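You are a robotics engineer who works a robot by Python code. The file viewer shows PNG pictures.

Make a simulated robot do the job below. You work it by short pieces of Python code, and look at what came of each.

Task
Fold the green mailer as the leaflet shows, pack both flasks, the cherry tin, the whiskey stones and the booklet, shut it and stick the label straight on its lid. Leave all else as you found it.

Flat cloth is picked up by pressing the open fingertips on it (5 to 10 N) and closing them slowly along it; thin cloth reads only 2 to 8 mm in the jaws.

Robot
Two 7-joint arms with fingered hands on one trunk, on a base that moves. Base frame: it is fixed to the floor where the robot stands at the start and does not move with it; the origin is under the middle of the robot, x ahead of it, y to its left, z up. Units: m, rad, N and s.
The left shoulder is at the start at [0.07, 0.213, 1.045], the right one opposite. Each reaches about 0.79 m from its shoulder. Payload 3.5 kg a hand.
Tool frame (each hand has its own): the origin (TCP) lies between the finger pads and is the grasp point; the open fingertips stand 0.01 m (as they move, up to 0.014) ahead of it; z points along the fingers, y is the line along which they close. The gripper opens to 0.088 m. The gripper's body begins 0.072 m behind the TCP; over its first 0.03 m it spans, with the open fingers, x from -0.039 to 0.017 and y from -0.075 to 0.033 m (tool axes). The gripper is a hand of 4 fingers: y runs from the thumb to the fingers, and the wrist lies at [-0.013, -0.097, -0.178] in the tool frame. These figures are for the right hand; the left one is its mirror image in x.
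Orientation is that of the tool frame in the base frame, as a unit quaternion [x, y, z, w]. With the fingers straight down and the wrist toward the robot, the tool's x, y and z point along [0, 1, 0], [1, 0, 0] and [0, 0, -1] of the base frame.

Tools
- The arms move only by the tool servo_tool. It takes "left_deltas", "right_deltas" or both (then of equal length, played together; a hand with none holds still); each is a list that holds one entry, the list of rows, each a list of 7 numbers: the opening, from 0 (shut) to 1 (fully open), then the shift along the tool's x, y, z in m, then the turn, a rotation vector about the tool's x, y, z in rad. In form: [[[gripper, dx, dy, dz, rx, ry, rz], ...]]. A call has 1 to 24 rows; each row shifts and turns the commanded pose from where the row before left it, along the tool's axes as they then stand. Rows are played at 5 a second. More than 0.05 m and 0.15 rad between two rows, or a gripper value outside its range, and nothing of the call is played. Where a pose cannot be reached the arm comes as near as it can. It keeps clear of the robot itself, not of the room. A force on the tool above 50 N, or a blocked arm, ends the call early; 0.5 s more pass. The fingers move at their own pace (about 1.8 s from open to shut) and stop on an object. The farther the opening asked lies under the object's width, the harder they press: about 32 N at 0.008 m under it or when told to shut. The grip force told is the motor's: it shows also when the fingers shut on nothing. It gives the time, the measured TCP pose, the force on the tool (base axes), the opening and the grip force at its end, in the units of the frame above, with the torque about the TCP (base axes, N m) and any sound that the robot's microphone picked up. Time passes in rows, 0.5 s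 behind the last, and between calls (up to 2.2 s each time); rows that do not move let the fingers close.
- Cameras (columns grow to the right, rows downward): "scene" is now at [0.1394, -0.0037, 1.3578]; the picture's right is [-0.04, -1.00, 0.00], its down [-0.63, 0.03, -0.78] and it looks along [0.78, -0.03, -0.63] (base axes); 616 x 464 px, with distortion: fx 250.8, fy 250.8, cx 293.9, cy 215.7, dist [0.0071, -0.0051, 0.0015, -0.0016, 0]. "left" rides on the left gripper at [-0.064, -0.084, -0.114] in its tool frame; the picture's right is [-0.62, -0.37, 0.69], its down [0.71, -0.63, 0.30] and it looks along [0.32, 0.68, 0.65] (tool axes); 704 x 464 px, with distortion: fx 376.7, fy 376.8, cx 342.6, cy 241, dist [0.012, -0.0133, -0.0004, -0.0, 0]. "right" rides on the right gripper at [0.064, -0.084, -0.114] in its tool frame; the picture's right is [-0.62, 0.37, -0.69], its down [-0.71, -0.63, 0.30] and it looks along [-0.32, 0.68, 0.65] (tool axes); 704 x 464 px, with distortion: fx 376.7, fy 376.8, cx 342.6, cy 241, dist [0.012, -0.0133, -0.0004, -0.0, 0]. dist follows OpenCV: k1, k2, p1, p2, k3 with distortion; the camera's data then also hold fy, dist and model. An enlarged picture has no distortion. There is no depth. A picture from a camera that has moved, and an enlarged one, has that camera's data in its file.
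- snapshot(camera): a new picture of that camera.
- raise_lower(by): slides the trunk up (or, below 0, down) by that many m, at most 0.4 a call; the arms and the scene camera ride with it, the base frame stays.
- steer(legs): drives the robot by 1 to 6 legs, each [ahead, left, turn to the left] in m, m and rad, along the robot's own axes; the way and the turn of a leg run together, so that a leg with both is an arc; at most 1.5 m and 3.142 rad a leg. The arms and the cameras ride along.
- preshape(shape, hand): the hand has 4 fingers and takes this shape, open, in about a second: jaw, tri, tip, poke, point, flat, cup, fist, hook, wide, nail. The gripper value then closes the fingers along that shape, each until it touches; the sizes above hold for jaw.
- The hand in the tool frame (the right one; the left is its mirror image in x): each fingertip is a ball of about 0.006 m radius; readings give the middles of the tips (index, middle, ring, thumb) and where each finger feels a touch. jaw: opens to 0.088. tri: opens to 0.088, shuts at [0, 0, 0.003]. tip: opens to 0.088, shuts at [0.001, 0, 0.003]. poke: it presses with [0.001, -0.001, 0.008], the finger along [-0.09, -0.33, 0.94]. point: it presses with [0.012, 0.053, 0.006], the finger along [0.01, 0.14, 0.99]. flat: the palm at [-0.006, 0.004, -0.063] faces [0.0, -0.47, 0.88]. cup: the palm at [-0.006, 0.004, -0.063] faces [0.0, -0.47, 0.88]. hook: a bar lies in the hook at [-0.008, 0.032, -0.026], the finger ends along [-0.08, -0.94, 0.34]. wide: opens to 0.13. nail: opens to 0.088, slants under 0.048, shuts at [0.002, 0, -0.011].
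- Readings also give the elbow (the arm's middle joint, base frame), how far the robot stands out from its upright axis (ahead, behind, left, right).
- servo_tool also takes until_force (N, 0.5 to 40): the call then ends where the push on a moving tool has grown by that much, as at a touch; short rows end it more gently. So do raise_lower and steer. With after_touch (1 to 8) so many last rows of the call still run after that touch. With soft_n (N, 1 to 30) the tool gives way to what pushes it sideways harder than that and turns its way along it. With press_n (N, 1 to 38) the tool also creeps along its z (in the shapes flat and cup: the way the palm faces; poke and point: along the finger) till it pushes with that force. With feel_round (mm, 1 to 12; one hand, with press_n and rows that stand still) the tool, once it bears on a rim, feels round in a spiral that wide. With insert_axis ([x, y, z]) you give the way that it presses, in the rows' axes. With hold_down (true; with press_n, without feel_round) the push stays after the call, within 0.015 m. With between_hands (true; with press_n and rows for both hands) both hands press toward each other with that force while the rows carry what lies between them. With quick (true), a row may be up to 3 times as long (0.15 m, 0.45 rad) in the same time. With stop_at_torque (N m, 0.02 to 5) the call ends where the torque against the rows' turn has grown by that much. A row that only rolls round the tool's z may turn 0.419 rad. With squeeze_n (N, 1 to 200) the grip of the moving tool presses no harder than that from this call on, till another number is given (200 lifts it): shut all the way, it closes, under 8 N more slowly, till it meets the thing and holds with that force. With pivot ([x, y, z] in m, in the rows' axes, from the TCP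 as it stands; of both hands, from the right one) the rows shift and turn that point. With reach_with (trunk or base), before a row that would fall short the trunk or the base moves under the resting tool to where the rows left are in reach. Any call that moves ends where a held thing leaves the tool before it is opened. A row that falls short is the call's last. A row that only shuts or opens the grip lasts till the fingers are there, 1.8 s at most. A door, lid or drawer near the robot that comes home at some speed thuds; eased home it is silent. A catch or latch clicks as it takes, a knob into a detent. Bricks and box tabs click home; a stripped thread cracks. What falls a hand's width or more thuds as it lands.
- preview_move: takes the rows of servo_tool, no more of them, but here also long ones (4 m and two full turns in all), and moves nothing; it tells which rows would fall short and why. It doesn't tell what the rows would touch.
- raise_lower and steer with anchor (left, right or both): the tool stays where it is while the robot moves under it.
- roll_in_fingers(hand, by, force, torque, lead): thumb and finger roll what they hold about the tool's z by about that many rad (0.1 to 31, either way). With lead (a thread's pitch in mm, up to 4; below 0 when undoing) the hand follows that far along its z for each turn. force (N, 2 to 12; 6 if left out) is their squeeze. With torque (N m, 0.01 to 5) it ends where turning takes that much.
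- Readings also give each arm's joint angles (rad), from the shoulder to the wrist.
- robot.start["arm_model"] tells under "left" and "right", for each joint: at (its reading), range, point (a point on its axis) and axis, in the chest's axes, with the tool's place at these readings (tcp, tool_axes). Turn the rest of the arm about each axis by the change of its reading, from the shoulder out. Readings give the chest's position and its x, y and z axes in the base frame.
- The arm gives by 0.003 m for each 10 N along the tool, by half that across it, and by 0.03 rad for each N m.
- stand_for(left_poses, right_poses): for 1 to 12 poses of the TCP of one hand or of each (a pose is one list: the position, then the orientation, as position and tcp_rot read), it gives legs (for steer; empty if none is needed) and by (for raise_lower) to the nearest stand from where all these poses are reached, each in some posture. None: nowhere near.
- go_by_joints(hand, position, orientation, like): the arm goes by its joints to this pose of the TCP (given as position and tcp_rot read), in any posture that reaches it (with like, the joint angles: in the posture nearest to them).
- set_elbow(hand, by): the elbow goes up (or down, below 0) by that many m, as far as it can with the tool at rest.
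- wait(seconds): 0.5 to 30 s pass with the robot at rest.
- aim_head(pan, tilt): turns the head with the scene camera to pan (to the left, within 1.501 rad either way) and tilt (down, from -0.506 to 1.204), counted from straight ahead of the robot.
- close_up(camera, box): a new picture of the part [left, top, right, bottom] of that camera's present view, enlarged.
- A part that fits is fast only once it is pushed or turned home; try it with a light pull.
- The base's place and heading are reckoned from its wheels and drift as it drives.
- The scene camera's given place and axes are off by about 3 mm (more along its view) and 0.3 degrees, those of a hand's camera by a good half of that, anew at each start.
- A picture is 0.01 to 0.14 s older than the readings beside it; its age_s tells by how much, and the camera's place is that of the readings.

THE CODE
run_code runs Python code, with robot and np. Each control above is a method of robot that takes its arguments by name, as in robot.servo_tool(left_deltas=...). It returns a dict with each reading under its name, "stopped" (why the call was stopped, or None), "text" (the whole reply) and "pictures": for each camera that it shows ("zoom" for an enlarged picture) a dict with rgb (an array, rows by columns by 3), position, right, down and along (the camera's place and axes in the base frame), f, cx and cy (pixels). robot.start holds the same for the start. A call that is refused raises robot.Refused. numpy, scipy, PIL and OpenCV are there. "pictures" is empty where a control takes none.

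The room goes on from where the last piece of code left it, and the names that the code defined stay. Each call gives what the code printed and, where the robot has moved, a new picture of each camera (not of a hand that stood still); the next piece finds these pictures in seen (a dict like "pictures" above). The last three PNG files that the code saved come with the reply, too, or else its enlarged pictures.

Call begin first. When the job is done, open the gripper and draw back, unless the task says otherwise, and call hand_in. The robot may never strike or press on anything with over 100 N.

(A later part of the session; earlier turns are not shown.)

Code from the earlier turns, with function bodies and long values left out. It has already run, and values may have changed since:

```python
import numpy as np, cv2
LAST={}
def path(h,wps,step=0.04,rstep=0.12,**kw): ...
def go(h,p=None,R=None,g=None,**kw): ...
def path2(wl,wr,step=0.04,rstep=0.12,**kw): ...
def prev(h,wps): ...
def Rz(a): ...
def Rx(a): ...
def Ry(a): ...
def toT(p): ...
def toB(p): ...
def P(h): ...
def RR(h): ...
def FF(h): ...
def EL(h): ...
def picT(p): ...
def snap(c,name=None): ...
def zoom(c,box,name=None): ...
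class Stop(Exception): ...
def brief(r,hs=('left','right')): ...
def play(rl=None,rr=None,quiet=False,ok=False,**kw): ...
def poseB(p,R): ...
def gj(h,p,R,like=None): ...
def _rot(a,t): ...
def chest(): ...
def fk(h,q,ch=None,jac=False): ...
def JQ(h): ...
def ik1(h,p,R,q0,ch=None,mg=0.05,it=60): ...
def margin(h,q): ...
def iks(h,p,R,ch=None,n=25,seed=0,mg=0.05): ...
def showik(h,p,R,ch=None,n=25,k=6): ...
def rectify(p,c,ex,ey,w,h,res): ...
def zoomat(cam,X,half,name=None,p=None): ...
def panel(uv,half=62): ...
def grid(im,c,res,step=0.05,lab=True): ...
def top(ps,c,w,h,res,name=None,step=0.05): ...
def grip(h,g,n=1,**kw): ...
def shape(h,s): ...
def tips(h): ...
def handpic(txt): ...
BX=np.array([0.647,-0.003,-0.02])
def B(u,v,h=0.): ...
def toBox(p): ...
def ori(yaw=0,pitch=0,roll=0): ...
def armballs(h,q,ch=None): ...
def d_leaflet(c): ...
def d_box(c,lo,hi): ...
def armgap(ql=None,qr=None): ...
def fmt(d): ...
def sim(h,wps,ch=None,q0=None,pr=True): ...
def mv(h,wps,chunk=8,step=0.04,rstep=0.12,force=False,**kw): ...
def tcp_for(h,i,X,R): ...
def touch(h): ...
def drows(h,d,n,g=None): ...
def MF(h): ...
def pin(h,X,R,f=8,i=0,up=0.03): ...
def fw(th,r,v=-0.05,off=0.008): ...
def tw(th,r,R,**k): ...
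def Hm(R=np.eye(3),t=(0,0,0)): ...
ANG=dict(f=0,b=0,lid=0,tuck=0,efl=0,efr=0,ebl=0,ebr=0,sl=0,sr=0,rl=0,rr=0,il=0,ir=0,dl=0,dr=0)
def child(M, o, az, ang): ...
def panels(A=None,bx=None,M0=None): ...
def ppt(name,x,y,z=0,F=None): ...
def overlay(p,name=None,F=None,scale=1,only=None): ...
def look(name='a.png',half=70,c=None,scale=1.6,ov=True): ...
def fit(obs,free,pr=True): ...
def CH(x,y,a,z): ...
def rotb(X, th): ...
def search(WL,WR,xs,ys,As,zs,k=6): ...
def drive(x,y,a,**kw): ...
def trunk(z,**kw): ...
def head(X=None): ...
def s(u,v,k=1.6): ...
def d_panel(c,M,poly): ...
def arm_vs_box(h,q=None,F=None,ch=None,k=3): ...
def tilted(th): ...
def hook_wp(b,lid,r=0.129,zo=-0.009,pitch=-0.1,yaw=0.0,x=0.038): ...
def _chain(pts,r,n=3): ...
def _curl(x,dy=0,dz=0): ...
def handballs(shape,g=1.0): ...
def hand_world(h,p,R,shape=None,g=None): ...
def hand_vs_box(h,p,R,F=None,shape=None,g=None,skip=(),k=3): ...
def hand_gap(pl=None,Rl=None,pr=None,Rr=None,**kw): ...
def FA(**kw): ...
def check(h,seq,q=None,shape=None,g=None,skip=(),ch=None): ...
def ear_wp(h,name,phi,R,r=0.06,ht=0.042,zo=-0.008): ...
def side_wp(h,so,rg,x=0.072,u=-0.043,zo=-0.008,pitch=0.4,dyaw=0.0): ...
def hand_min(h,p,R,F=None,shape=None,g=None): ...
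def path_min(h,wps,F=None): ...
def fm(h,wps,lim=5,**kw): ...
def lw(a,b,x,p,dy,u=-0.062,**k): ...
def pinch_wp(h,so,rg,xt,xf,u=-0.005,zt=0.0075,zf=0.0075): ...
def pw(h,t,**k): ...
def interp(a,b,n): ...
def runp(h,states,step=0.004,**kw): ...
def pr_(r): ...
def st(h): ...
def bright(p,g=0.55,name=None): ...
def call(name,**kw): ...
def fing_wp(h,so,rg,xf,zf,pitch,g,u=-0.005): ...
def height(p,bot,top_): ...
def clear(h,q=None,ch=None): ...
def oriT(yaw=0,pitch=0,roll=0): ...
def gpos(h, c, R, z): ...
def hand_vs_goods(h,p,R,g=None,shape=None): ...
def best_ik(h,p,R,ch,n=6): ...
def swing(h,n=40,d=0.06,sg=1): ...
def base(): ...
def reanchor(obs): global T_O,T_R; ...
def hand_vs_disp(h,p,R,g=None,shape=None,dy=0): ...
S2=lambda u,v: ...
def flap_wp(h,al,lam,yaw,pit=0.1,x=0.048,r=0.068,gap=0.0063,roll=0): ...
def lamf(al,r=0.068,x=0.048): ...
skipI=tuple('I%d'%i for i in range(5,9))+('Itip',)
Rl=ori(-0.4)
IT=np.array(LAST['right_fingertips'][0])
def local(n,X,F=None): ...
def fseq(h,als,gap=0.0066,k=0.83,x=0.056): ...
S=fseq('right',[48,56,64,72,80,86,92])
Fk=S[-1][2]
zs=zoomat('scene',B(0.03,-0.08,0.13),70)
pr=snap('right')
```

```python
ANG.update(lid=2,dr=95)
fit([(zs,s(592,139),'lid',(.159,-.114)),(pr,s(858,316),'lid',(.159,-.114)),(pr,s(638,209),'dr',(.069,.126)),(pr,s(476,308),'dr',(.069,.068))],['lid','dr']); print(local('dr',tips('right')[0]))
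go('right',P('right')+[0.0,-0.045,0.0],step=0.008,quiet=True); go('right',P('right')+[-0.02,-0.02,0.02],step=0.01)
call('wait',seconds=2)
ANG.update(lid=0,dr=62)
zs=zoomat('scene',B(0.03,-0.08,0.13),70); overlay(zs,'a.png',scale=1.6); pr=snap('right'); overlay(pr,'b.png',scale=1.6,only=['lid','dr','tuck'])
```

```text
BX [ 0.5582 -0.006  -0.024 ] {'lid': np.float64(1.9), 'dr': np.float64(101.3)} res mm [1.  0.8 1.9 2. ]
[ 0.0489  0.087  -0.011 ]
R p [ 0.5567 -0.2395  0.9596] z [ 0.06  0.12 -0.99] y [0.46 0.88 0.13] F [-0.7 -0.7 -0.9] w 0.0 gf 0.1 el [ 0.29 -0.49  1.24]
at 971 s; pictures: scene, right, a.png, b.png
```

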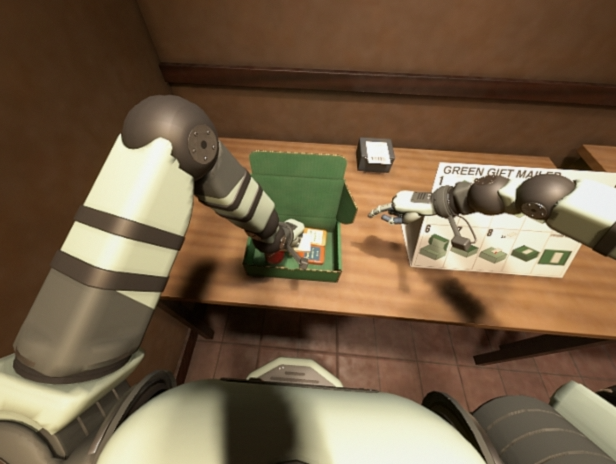

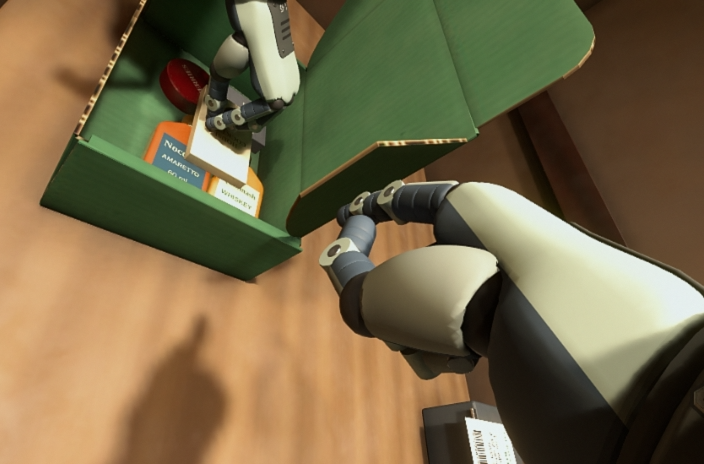

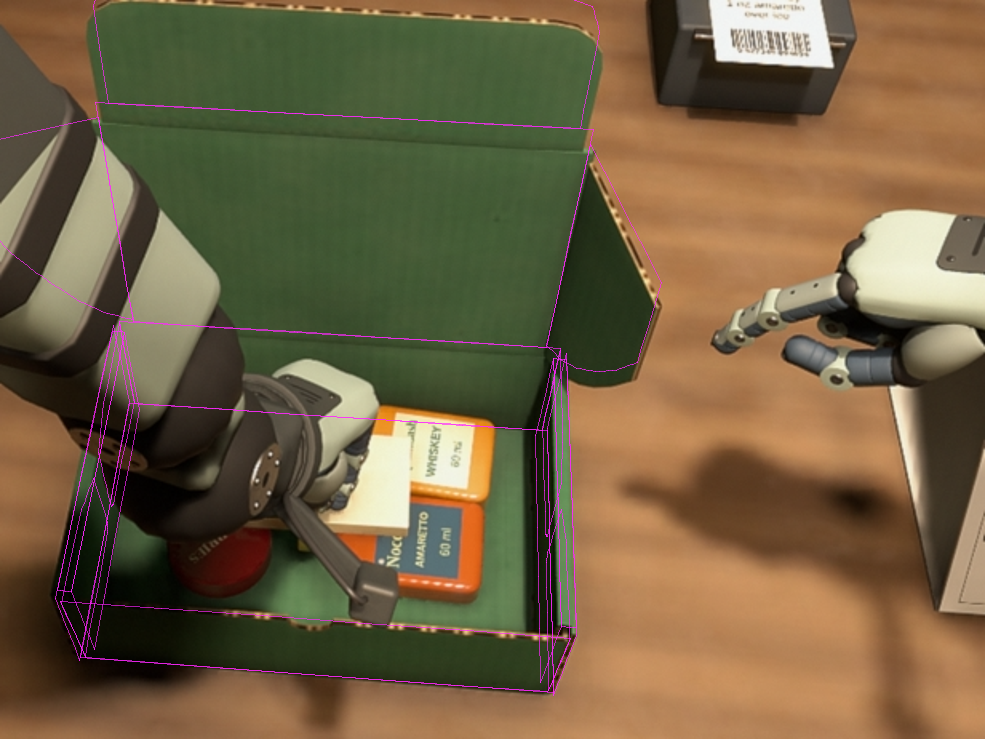

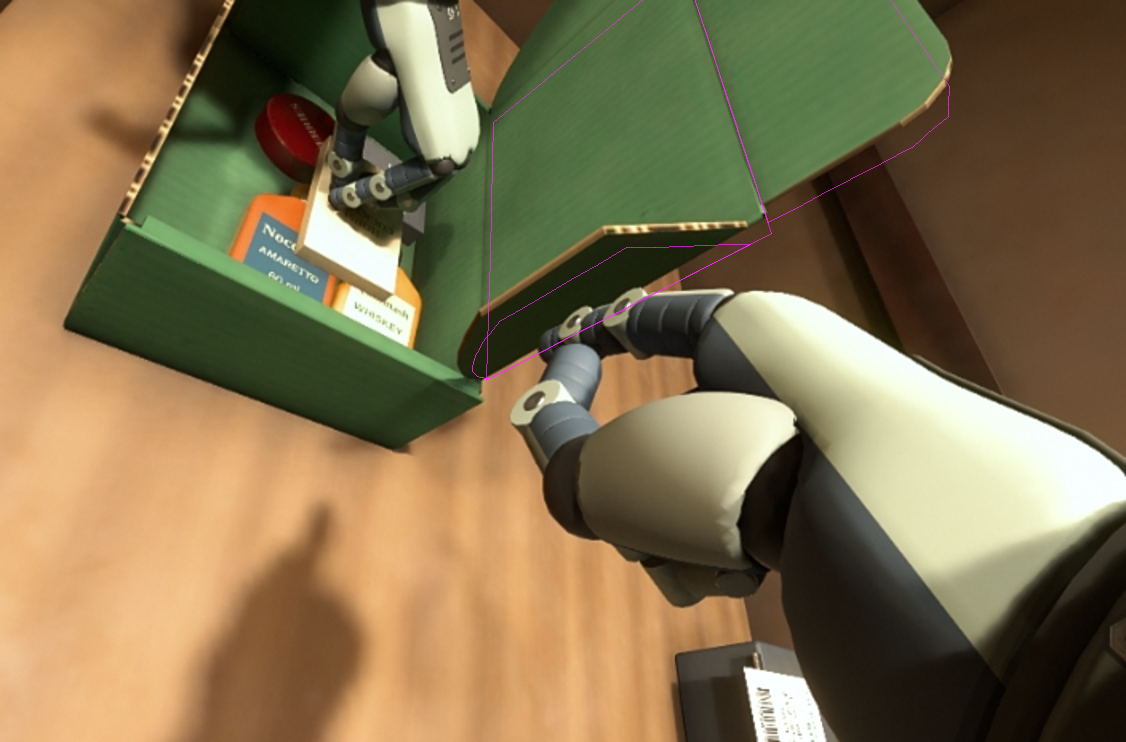

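```python
fit([(zs,s(593,151),'lid',(.159,-.114)),(zs,s(657,306),'dr',(.069,.126)),(zs,s(634,379),'dr',(.069,.068)),(pr,s(764,215),'lid',(.159,-.114)),(pr,s(605,230),'dr',(.069,.126)),(pr,s(481,313),'dr',(.069,.068))],['lid','dr'])
go('left',P('left')+[0,0,0.02],step=0.01,quiet=True)
fm('left',[(B(-0.01,0.02,0.13),Rl,None),((0.54,0.22,1.04),ori(-0.8,0),None)])
shape('right','jaw'); grip('right',0,n=2,squeeze_n=12)
Rr=ori(0.4); Xp=B(0.004,-0.008,0.0)
w=[((0.52,-0.17,0.97),ori(0.7),None),(Xp+[-0.015,-0.02,0.14],Rr,None),(Xp+[0,0,0.052],Rr,None)]
sim('right',w); fm('right',w)
go('right',Xp+[0,0,0.038],Rr,step=0.004,until_force=2.5,quiet=True); print(toBox(P('right')))
grip('right',0,n=6,press_n=15,hold_down=True); print(toBox(P('right')))
shape('left','point')
L0=ANG['lid']
def fseq(h,als,gap=0.0075,k=0.75,x=0.056):
    out=[]
    for al in als:
        yaw=1.1; pit=np.interp(al,[0,40,60,100],[-0.2,-0.05,0.08,0.15]); ro=np.interp(al,[0,40,60,100],[0.24,0.1,0,0])
        out.append(('%s %d'%(h[0],al),)+flap_wp(h,al,k*lamf(al,0.085,0.058)*min(1,(max(al,1)/40)/(max(min(al,32),1)/32))+L0,yaw,pit,x=x,r=0.083,gap=gap,roll=ro))
    return out
w0,_=flap_wp('left',0,L0,1.1,-0.2,x=0.06,r=0.085,gap=0.019,roll=0.24)
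up=(w0[0]+[0.0,0.005,0.11],w0[1],None)
check('left',[('up',up,panels()),('w0',w0,panels())]+fseq('left',[0,20,40,60,75,90]),shape='point',g=1.0,skip=skipI)
print(path_min('left',[up,w0]),prev('left',[up,w0]))
```

```text
BX [ 0.5582 -0.006  -0.024 ] {'lid': np.float64(4.0), 'dr': np.float64(64.0)} res mm [2.  0.2 1.2 1.8 2.5 0.6]
L p [0.5394 0.2171 1.0433] z [ 0.01 -0.   -1.  ] y [ 0.68 -0.73  0.01] F [ 0.7 -1.   0.1] w 0.0 gf 12.4 el [0.25 0.33 1.4 ]
   q [ 2.92  0.5  -0.17  2.11 -0.18 -0.41 -1.08] 
   min lid-R2:42 P00/Itip:159
R p [ 0.5557 -0.2397  0.9598] z [ 0.06  0.12 -0.99] y [0.46 0.88 0.13] F [ 0.7 -0.4  0.6] w 0.0 gf 12.3 el [ 0.28 -0.49  1.24]
right sim err 0.000 mg 0.22  q [ 1.87  0.08  0.86  1.86  0.67  0.51 -0.28] el [ 0.45 -0.24  1.23]
R p [ 0.5649 -0.0149  0.8375] z [-0.01 -0.   -1.  ] y [ 0.93  0.36 -0.01] F [-0.1 -0.   0.5] w 0.0 gf 11.5 el [ 0.44 -0.25  1.23]
   q [ 1.88  0.09  0.87  1.86  0.68  0.5  -0.28] 
   min dr-R3:7 I8/C:202
R p [ 0.5622 -0.0126  0.8251] z [ 0. -0. -1.] y [0.93 0.37 0.  ] F [-0.5 -0.6 -0.3] w 0.0 gf 12.0 el [ 0.44 -0.24  1.22]
  !! stopped in row 5 (right hand): the force on the tool changed by as much as was asked; the commanded pose now lies on the row's line, as far along as the tool got []
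[ 0.0042 -0.0065  0.0421]
R p [ 0.5634 -0.0126  0.8237] z [ 0.01  0.   -1.  ] y [0.93 0.37 0.01] F [-1.  -0.3 15.4] w 0.0 gf 11.6 el [ 0.45 -0.24  1.22]
[ 0.0053 -0.0065  0.0407]
up e0 mg0.70 el [0.39 0.3  1.3 ]  | tuck-I4:72 dl-I4:87 lid-I4:89 | Itip/P00:231
w0 e0 mg0.80 el [0.42 0.3  1.26]  | dl-Ttip:10 lid-I4:60 tuck-I3:77 | Itip/I0:175
l 0 e0 mg0.80 el [0.41 0.3  1.27]  | dl-Ttip:1 lid-I4:53 tuck-I2:71 | Itip/I0:166
l 20 e0 mg0.70 el [0.39 0.31 1.31]  | dl-Ttip:7 lid-I4:51 tuck-I2:71 | Itip/I0:155
l 40 e0 mg0.62 el [0.37 0.32 1.32]  | dl-I4:10 lid-I4:48 tuck-I2:67 | Itip/P00:142
l 60 e0 mg0.58 el [0.36 0.34 1.32]  | dl-I4:7 lid-I4:51 tuck-I2:69 | Itip/P00:129
l 75 e0 mg0.58 el [0.36 0.34 1.32]  | dl-I4:7 lid-I4:52 tuck-I2:69 | Itip/P00:118
l 90 e0 mg0.59 el [0.36 0.33 1.32]  | dl-I4:8 lid-I4:53 tuck-R0:65 | Itip/P00:107
((10.0, 'dl-Ttip:10'), (175.0, 'Itip/I0:175')) every row is in reach
left fingertips at the last pose, as now bent (base frame): [[1.044, -0.147, 0.944], [1.063, -0.093, 0.996], [1.075, -0.088, 0.994], [1.041, -0.129, 0.972]]
at 989 s; pictures: scene, right, left
```

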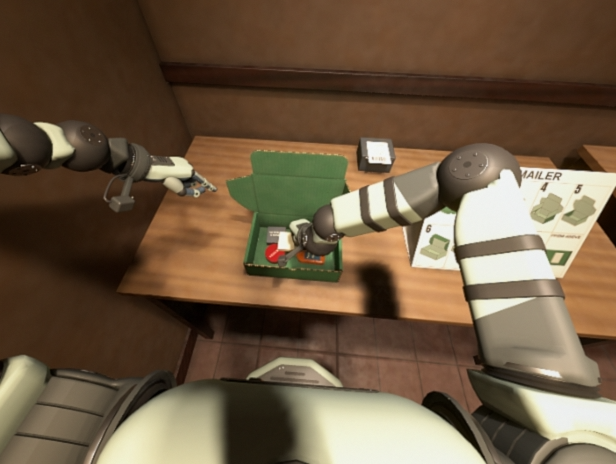

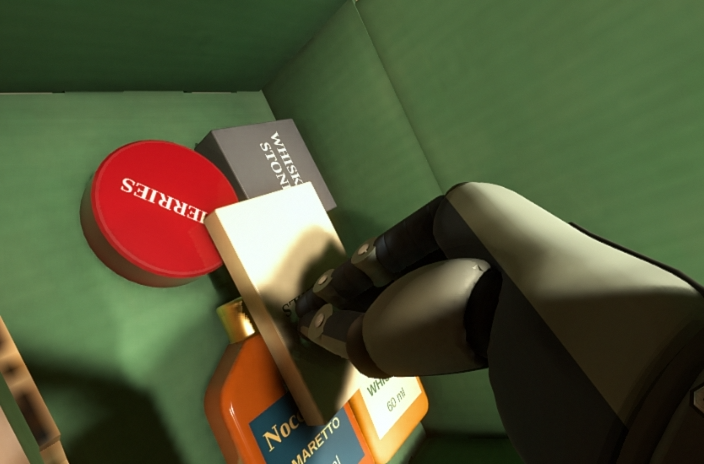

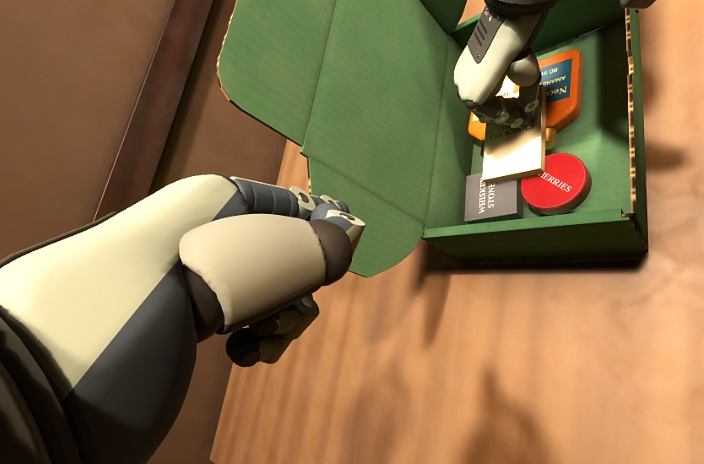

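```python
fm('left',[(up[0]+[-0.03,0,0.01],up[1],None),up],chunk=3); fm('left',[w0],chunk=2,step=0.025); print(LAST['left_fingertips'][0])
S=fseq('left',[0,8,16,24,32,40])
path('left',[w for _,w,_ in S],step=0.008,rstep=0.06); call('wait',seconds=0.6); print(MF('left'),touch('left'),MF('right'),fmt(clear('left')))
Fk=S[-1][2]
zs=zoomat('scene',B(0.03,0.08,0.13),70); overlay(zs,'a.png',F=Fk,scale=1.6); pl=snap('left'); overlay(pl,'b.png',F=Fk,scale=1.6,only=['lid','dl','tuck'])
```

```text
L p [0.6568 0.2211 1.0624] z [-0.29  0.07 -0.95] y [ 0.38 -0.91 -0.19] F [0.2 0.1 0. ] w 0.0 gf 0.1 el [0.39 0.3  1.31]
   q [ 2.25  0.41  0.22  1.03 -0.26 -1.3  -0.98] 
   min dl-Itip:60 Itip/C:197
L p [0.6544 0.2167 0.9522] z [-0.3   0.08 -0.95] y [ 0.38 -0.9  -0.2 ] F [ 0.5  0.4 -0.2] w 0.0 gf 0.1 el [0.41 0.29 1.27]
   q [ 2.08  0.4   0.17  1.1  -0.31 -1.08 -1.04] 
   min dl-Ttip:10 Itip/I0:175
[-0.0115, 0.049, 0.0022]
L p [0.5803 0.2071 0.933 ] z [-0.11 -0.   -0.99] y [ 0.43 -0.9  -0.05] F [2.2 1.2 0.5] w 0.0 gf 0.0 el [0.37 0.32 1.32]
[2.3709 0.6889 0.9   ] [[-0.0158, 0.0574, 0.0044], None, None, None] [-1.0432 -0.6474 16.    ]
at 998 s; pictures: scene, left, a.png, b.png
```

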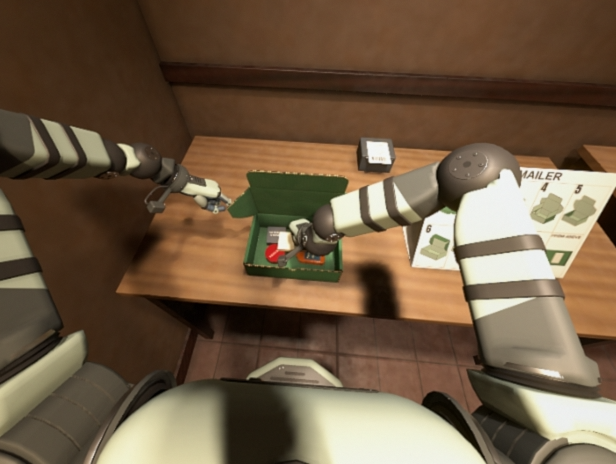

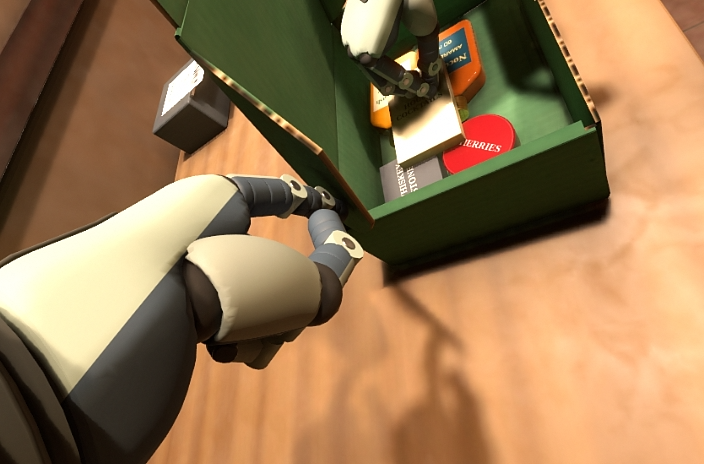

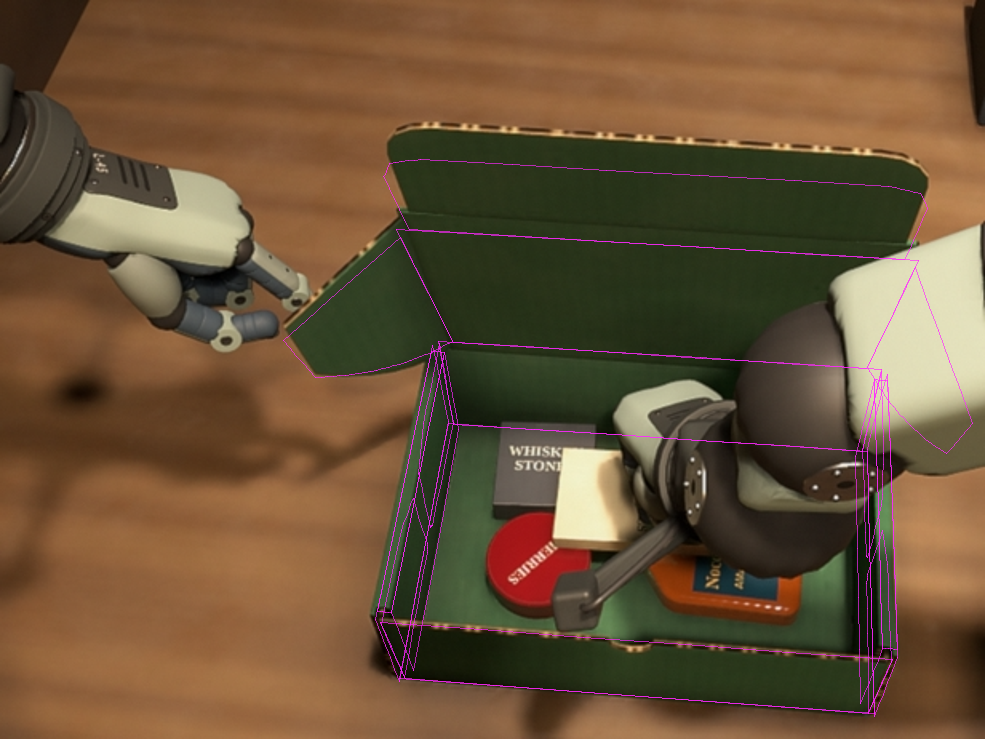

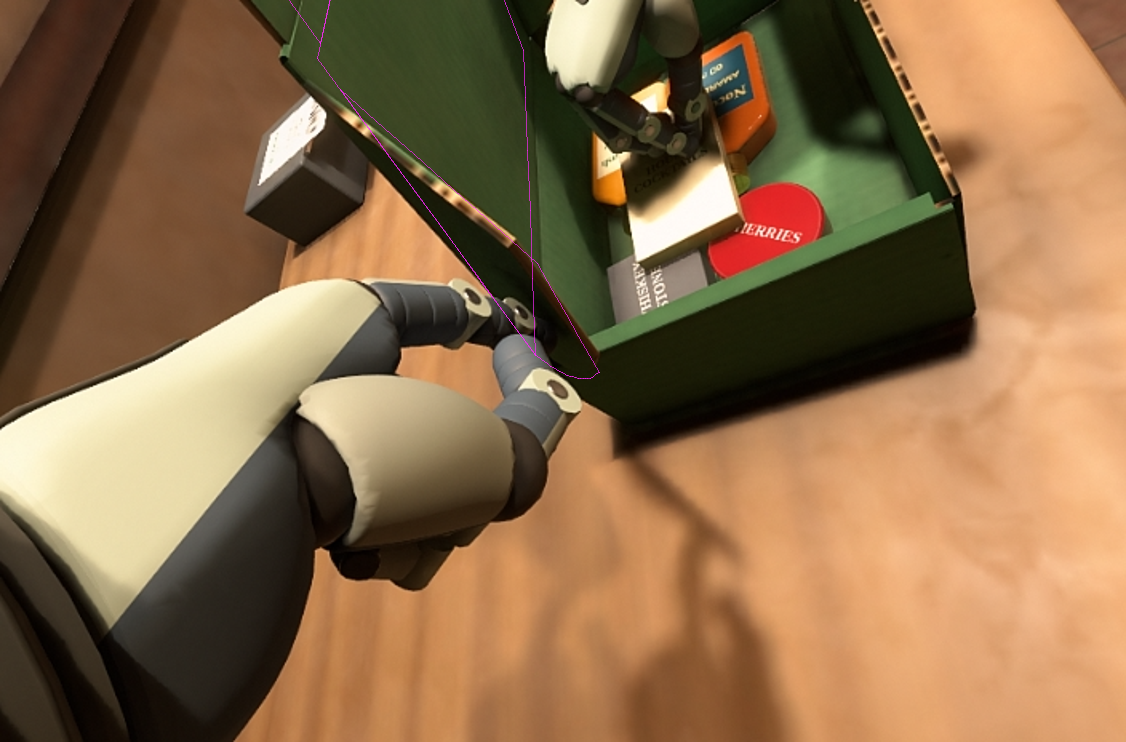

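```python
S=fseq('left',[48,56,64,72,80,86,92],k=0.68)
path('left',[w for _,w,_ in S],step=0.008,rstep=0.06); call('wait',seconds=0.6); print(MF('left'),touch('left'),MF('right'),fmt(clear('left')))
pl0=snap('left'); overlay(pl0,'c.png',F=S[-1][2],scale=1.6,only=['lid','dl','tuck'])
go('left',P('left')+[0.0,0.045,0.0],step=0.008,quiet=True); mv('left',[(P('left')+[-0.03,0.005,0.02],None,None)],step=0.01)
call('wait',seconds=2)
ANG.update(lid=5,dl=62)
zs=zoomat('scene',B(0.03,0.08,0.13),70); overlay(zs,'a.png',scale=1.6); pl=snap('left'); overlay(pl,'b.png',scale=1.6,only=['lid','dl','dr','tuck'])
```

```text
L p [0.5754 0.1646 0.933 ] z [ 0.05 -0.12 -0.99] y [ 0.42 -0.9   0.13] F [ 0.5  1.3 -0.3] w 0.0807 gf 0.0 el [0.36 0.34 1.32]
[-0.4593  1.6826 -0.71  ] [[-0.0162, 0.0581, 0.0039], None, None, None] [-0.245 -0.661 15.43 ] 
L p [0.5464 0.214  0.9522] z [ 0.06 -0.12 -0.99] y [ 0.42 -0.9   0.13] F [ 0.6 -0.7  0.2] w 0.0 gf 0.1 el [0.32 0.36 1.34]
   q [ 2.54  0.62 -0.18  1.96 -0.44 -0.44 -1.45] wall 0.077
at 1006 s; pictures: scene, left, c.png, a.png, b.png
```

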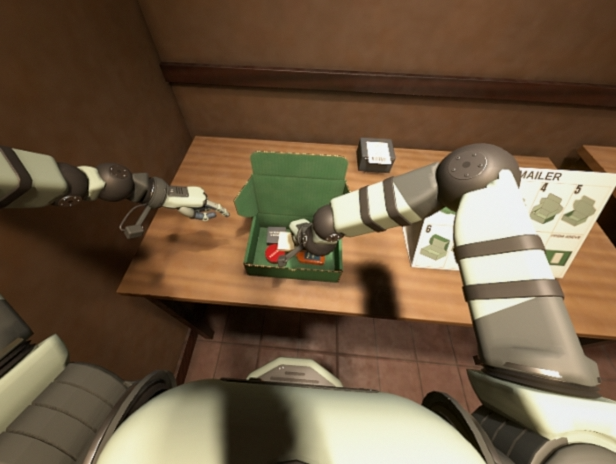

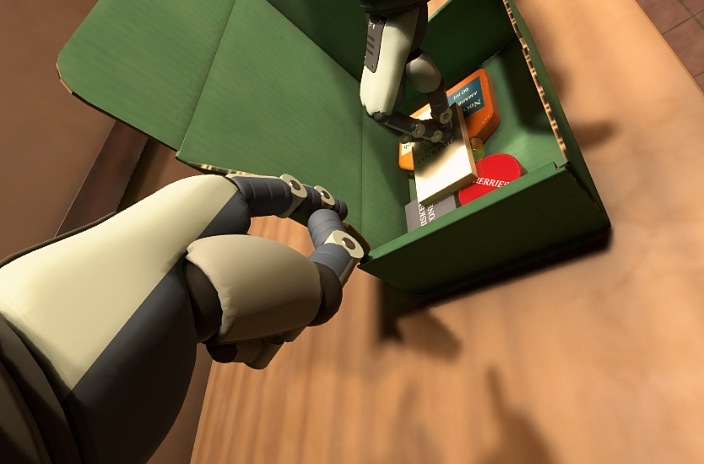

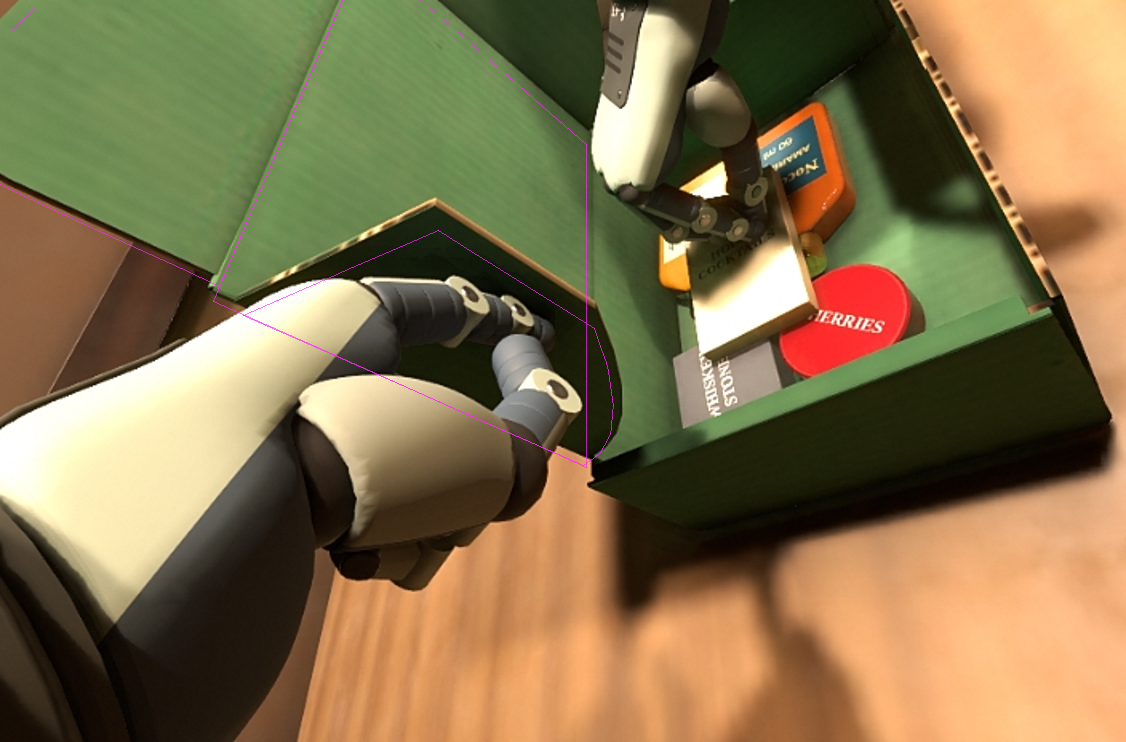

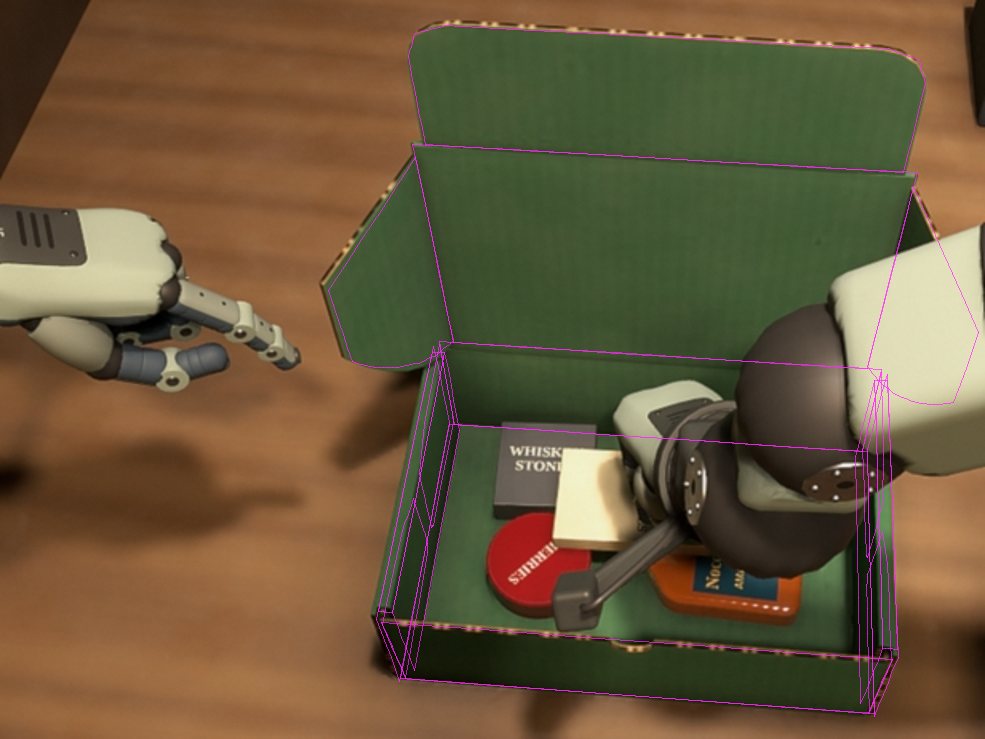

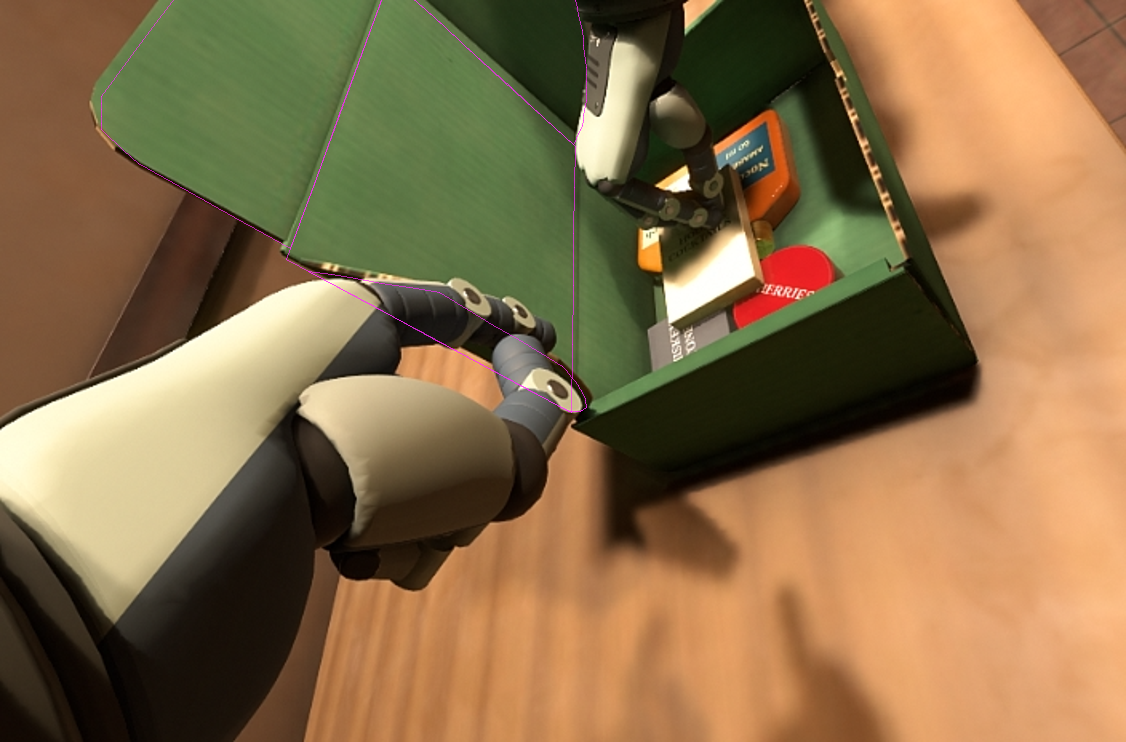

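```python
ANG.update(lid=5,dl=60,dr=64)
def supp_wp(lam,r,gap=0.0068,v=-0.005,ya=0.75,el=None):
    F=FA(lid=lam); X=ppt('lid',r,v,gap,F=F); tilt=np.radians(lam-3) if el is None else el
    R0=np.array([[0,0,1.],[0,-1,0],[1,0,0]]).T   # x=up,y=-v,z=+u
    R=Rz(BX[2])@Ry(-tilt)@Rz(ya)@R0
    return (X-R@IT,R,None)
def tuck_wp(th,lam,x=0.058,gap=0.0075,v=0.005,yaw=-1.2,pit=0.0,ro=None):
    F=FA(lid=lam,tuck=th); X=ppt('tuck',x,v,-gap,F=F)
    ro=np.interp(th+lam,[0,30,120],[-0.25,-0.15,0.2]) if ro is None else ro
    R=ori(yaw,pit,ro); return (X-R@(IT*[-1,1,1]),R,None),F
print(np.linalg.det(supp_wp(15,0.13)[1]))
TS=[(0,5,0.138),(0,18,0.138),(20,18,0.138),(40,18,0.135),(60,18,0.122),(80,18,0.11),(100,18,0.105)]
qr=np.array([1.2,0.6,0.8,2.0,0,0,-0.5]); ql=JQ('left')
showik('right',*supp_wp(18,0.138)[:2])
for th,lam,r in TS:
    wl,F=tuck_wp(th,lam); wr=supp_wp(lam,r)
    ql,el_=ik1('left',wl[0],wl[1],ql,None,0.02); qr,er=ik1('right',wr[0],wr[1],qr,None,0.02)
    print(th,lam,'L e%.0f mg%.2f'%(el_*1000,margin('left',ql)),fk('left',ql)[2][3].round(2),hand_vs_box('left',wl[0],wl[1],F,'point',1,skipI,k=2),'| R e%.0f mg%.2f'%(er*1000,margin('right',qr)),fk('right',qr)[2][3].round(2),fmt(clear('right',qr)),hand_vs_box('right',wr[0],wr[1],F,'point',1,skipI,k=2),arm_vs_box('right',qr,F,k=2),hand_gap(wl[0],wl[1],wr[0],wr[1],sl='point',sr='point'),'%.3f'%armgap(ql,qr))
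```

```text
0.9999999999999993
  q [ 0.3   0.1   1.84  1.74 -1.22  0.09 -1.63] mg 0.25 el [ 0.25 -0.24  0.88]
0 5 L e0 mg0.66 [0.39 0.26 1.33] tuck-Ttip:2 lid-Ttip:74 | R e0 mg0.06 [ 0.31 -0.24  0.9 ] table 0.077 lid-I4:23 tuck-I4:30 lid:0.043(b15) tuck:0.054(b15) Itip/Itip:70 0.138
0 18 L e0 mg0.47 [0.36 0.26 1.37] tuck-T8:4 lid-M4:74 | R e0 mg0.03 [ 0.29 -0.25  0.9 ] table 0.070 lid-I4:23 tuck-I4:30 f:0.033(b12) lid:0.043(b15) Itip/Itip:69 0.139
20 18 L e0 mg0.38 [0.34 0.26 1.39] tuck-T8:8 lid-M3:72 | R e0 mg0.03 [ 0.29 -0.25  0.9 ] table 0.070 lid-I4:23 tuck-I4:30 f:0.033(b12) lid:0.043(b15) Itip/I8:67 0.128
40 18 L e0 mg0.31 [0.32 0.25 1.4 ] tuck-T8:14 lid-R3:66 | R e0 mg0.03 [ 0.29 -0.25  0.9 ] table 0.068 lid-I4:23 tuck-I4:31 f:0.030(b12) lid:0.043(b15) Itip/Ttip:59 0.117
60 18 L e0 mg0.28 [0.32 0.25 1.41] tuck-T8:19 lid-R3:58 | R e0 mg0.04 [ 0.29 -0.25  0.89] table 0.057 f-W0:20 lid-I4:23 f:0.017(b13) lid:0.043(b15) Itip/T8:57 0.111
80 18 L e0 mg0.29 [0.32 0.24 1.41] tuck-T8:24 lid-R3:49 | R e0 mg0.05 [ 0.29 -0.24  0.89] table 0.047 f-W0:8 lid-I4:23 f:0.005(b13) lid:0.043(b15) Itip/T7:51 0.104
100 18 L e0 mg0.32 [0.33 0.23 1.4 ] tuck-I4:28 lid-R3:39 | R e0 mg0.06 [ 0.29 -0.24  0.89] table 0.043 f-W0:3 lid-I4:23 f:0.001(b13) tuck:0.033(b15) Itip/T7:36 0.090
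at 1006 s; pictures: none, as the robot has not moved
```

```python
def supp_wp(lam,r,gap=0.0068,v=-0.02,ya=0.3,pit=0.95,ro=0):
    F=FA(lid=lam); X=ppt('lid',r,v,gap,F=F); R=ori(ya,pit,ro)
    return (X-R@IT,R,None)
for pit,ya in((0.8,0.3),(0.95,0.3),(1.05,0.4)):
  print('pit',pit); qr=JQ('right'); ql=JQ('left')
  for th,lam,r in [(0,5,0.138),(0,16,0.138),(30,16,0.135),(50,16,0.122),(65,16,0.112),(80,16,0.105)]:
    wl,F=tuck_wp(th,lam,v=-0.005); wr=supp_wp(lam,r,pit=pit,ya=ya)
    ql,el_=ik1('left',wl[0],wl[1],ql,None,0.02); qr,er=ik1('right',wr[0],wr[1],qr,None,0.02)
    print(th,lam,'R e%.0f mg%.2f'%(er*1000,margin('right',qr)),qr.round(1),fk('right',qr)[2][3].round(2),fmt(clear('right',qr)),hand_vs_box('right',wr[0],wr[1],F,'point',1,skipI,k=3),arm_vs_box('right',qr,F,k=1),hand_gap(wl[0],wl[1],wr[0],wr[1],sl='point',sr='point'),'%.3f'%armgap(ql,qr))
```

```text
pit 0.8
0 5 R e0 mg0.32 [ 2.   0.1  0.7  2.2  0.5  1.5 -0.1] [ 0.43 -0.25  1.27]  lid-I4:21 tuck-I4:21 dr-R2:55 tuck:0.032(b15) Itip/I6:62 0.114
0 16 R e0 mg0.25 [ 1.9  0.2  0.7  2.3  0.5  1.6 -0.2] [ 0.44 -0.27  1.24]  lid-I4:17 tuck-I4:17 dr-R2:54 tuck:0.027(b15) Itip/I4:58 0.107
30 16 R e0 mg0.26 [ 1.9  0.2  0.7  2.3  0.5  1.6 -0.2] [ 0.44 -0.27  1.24]  tuck-I4:16 lid-I4:17 dr-R2:54 tuck:0.016(b15) Itip/I2:45 0.091
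50 16 R e0 mg0.29 [ 1.9  0.1  0.7  2.2  0.5  1.6 -0.2] [ 0.44 -0.26  1.24]  lid-I4:17 tuck-I3:21 dr-P10:52 tuck:0.011(b15) Itip/I1:42 0.086
65 16 R e0 mg0.32 [ 1.9  0.1  0.6  2.2  0.5  1.6 -0.1] [ 0.44 -0.25  1.23]  lid-I4:17 tuck-P10:19 dr-P10:50 tuck:0.008(b15) Itip/I0:39 0.082
80 16 R e0 mg0.34 [ 1.9  0.1  0.6  2.2  0.5  1.6 -0.1] [ 0.44 -0.24  1.23]  tuck-P00:11 lid-I4:17 dr-P10:49 tuck:0.002(b15) Itip/I0:33 0.076
pit 0.95
0 5 R e0 mg0.33 [ 2.  -0.1  0.5  2.1  0.3  1.7 -0.1] [ 0.44 -0.21  1.26]  lid-I4:23 tuck-I4:24 dr-R2:55 lid:0.035(b15) Itip/I6:64 0.122
0 16 R e0 mg0.24 [ 2.  -0.   0.5  2.2  0.3  1.8 -0.2] [ 0.44 -0.21  1.25]  lid-I4:20 tuck-I4:20 dr-R2:54 tuck:0.032(b15) Itip/I5:62 0.115
30 16 R e0 mg0.23 [ 1.9 -0.1  0.5  2.2  0.3  1.8 -0.2] [ 0.44 -0.21  1.24]  tuck-I4:20 lid-I4:20 dr-R2:54 tuck:0.024(b15) Itip/I3:51 0.099
50 16 R e0 mg0.23 [ 1.9 -0.1  0.5  2.1  0.3  1.8 -0.2] [ 0.44 -0.2   1.23]  lid-I4:20 tuck-I4:25 dr-P10:52 tuck:0.021(b15) Itip/I2:50 0.094
65 16 R e0 mg0.23 [ 1.9 -0.1  0.4  2.1  0.3  1.8 -0.1] [ 0.44 -0.2   1.23]  lid-I4:20 tuck-I2:31 dr-P10:50 tuck:0.019(b15) Itip/I1:47 0.090
80 16 R e0 mg0.23 [ 1.9 -0.1  0.4  2.1  0.3  1.8 -0.1] [ 0.44 -0.2   1.22]  lid-I4:20 tuck-P00:22 f-W0:48 tuck:0.012(b15) Itip/I1:40 0.084
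pit 1.05
0 5 R e0 mg0.02 [ 2.  -0.4  0.1  2.1 -0.1  1.8 -0. ] [ 0.42 -0.13  1.25]  lid-I4:23 tuck-I4:25 dr-P10:45 lid:0.031(b15) Itip/I6:66 0.128
0 16 R e0 mg0.02 [ 2.  -0.4  0.2  2.1 -0.1  1.9 -0.1] [ 0.42 -0.13  1.25]  lid-I4:21 tuck-I4:22 dr-P10:47 lid:0.029(b15) Itip/I6:63 0.122
30 16 R e0 mg0.02 [ 2.  -0.4  0.1  2.1 -0.1  1.9 -0.1] [ 0.42 -0.13  1.24]  lid-I4:21 tuck-I4:22 dr-P10:46 tuck:0.026(b15) Itip/I3:55 0.107
50 16 R e0 mg0.02 [ 1.9 -0.4  0.1  2.1 -0.1  1.9 -0. ] [ 0.42 -0.13  1.23]  lid-I4:21 tuck-I4:27 dr-P10:43 tuck:0.025(b15) Itip/I3:56 0.103
65 16 R e0 mg0.02 [ 1.9 -0.4  0.1  2.  -0.   1.9 -0. ] [ 0.43 -0.13  1.22]  lid-I4:21 tuck-I3:34 f-W0:38 tuck:0.025(b15) Itip/I2:54 0.099
80 16 R e0 mg0.02 [ 1.9 -0.4  0.1  2.  -0.   1.9 -0. ] [ 0.43 -0.13  1.21]  lid-I4:21 f-W0:31 tuck-I0:31 tuck:0.019(b15) Itip/I2:49 0.093
at 1006 s; pictures: none, as the robot has not moved
```

```python
go('right',P('right')+[0,0,0.02],step=0.01,quiet=True)
fm('right',[(B(-0.02,-0.02,0.13),Rr,None),(B(-0.05,-0.03,0.17),ori(0.35,0.5),None)])
shape('right','point')
wr=supp_wp(16,0.136,pit=0.9)
sim('right',[wr]); fm('right',[wr],lim=3)
wl,_=tuck_wp(0,5,gap=0.02,v=-0.005,x=0.057)
w=[((0.60,0.19,1.10),ori(-1.15,0.0,-0.1),None),(wl[0]+[0,0.02,0.05],wl[1],None),wl]
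sim('left',w); fm('left',w,chunk=4)
za=look('a.png',half=80,c=B(0.03,0,0.2),scale=1.6)
```

```text
R p [ 0.5085 -0.0332  0.9515] z [ 0.43  0.15 -0.89] y [0.84 0.29 0.46] F [ 0.6 -0.3  0.2] w 0.0 gf 12.3 el [ 0.39 -0.13  1.3 ]
   q [ 2.21 -0.31  0.83  2.44  1.43  1.01  1.08] 
   min lid-R3:40 Itip/P00:152
right sim err 0.034 mg 0.02  q [1.54 0.31 1.15 2.18 1.35 1.82 0.12] el [ 0.45 -0.3   1.14]
right hand would fall short: row 1 (row 1: the arm would meet the robot's body; short by 0.07 m and 0.419 rad; another posture of the arm reaches the last pose; with reach_with the robot looks for a place from which the rows are in reach)
right fingertips at the last pose, as now bent (base frame): [[0.947, -0.325, 0.993], [0.876, -0.35, 0.974], [0.875, -0.363, 0.972], [0.914, -0.323, 0.986]]
Traceback (most recent call last):
  File "code183", line 5, in <module>
    sim('right',[wr]); fm('right',[wr],lim=3)
                       ~~^^^^^^^^^^^^^^^^^^^^
Stop: preview
at 1012 s; pictures: scene, right
```

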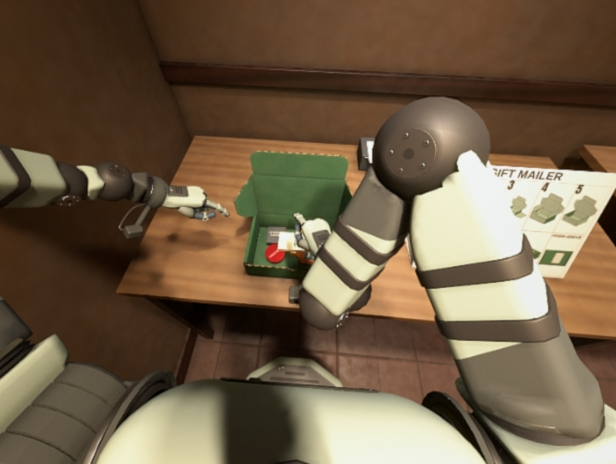

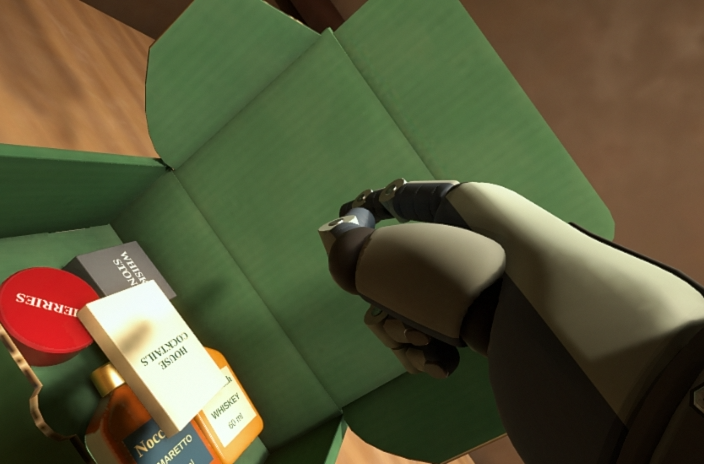

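```python
drive(0.0,-0.026,base()[2]); head(B(0.05,0,0.15)); brief(LAST)
wr=supp_wp(16,0.136,pit=0.9)
w=[(wr[0]+[-0.03,0,0.0],ori(0.3,0.55),None),wr]
sim('right',w); print(prev('right',w))
wl,_=tuck_wp(0,5,gap=0.02,v=-0.005,x=0.057)
w2=[((0.58,0.19,1.10),ori(-1.15,0.0,-0.1),None),(wl[0]+[0,0.02,0.05],wl[1],None),wl]
sim('left',w2); print(prev('left',w2))
za=look('a.png',half=70,c=B(0.03,0,0.15),scale=1.6)
```

```text
base [ 0.0023 -0.0258 -0.0134] None []
L p [0.4628 0.2132 0.9526] z [ 0.06 -0.12 -0.99] y [ 0.42 -0.9   0.13] F [0.8 0.7 0.5] w 0.0 gf 0.1 el [0.23 0.36 1.34]
R p [ 0.4248 -0.033   0.9502] z [ 0.43  0.14 -0.89] y [0.84 0.29 0.46] F [-0.4 -0.1 -0.3] w 0.0807 gf 0.0 el [ 0.31 -0.13  1.3 ]
right sim err 0.000 mg 0.17  q [ 2.06 -0.16  0.32  1.96  0.07  1.44 -0.14] el [ 0.34 -0.18  1.27]
every row is in reach
right fingertips at the last pose, as now bent (base frame): [[0.947, -0.323, 0.993], [0.874, -0.349, 0.976], [0.87, -0.362, 0.978], [0.912, -0.323, 0.984]]
left sim err 0.011 mg 0.02  q [ 1.8   0.01  0.69  0.2   0.   -1.51 -1.01] el [0.37 0.17 1.2 ]
left hand would fall short: row 2, 3 (row 2: the arm is stretched; short by 0.02 m and 0.017 rad; the last pose is in reach with the trunk moved by 0.05 m; with reach_with the robot looks for a place from which the rows are in reach)
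left fingertips at the last pose, as now bent (base frame): [[0.997, -0.32, 1.077], [1.019, -0.257, 1.119], [1.032, -0.253, 1.12], [0.996, -0.293, 1.099]]
at 1014 s; pictures: scene, right, left, a.png
```

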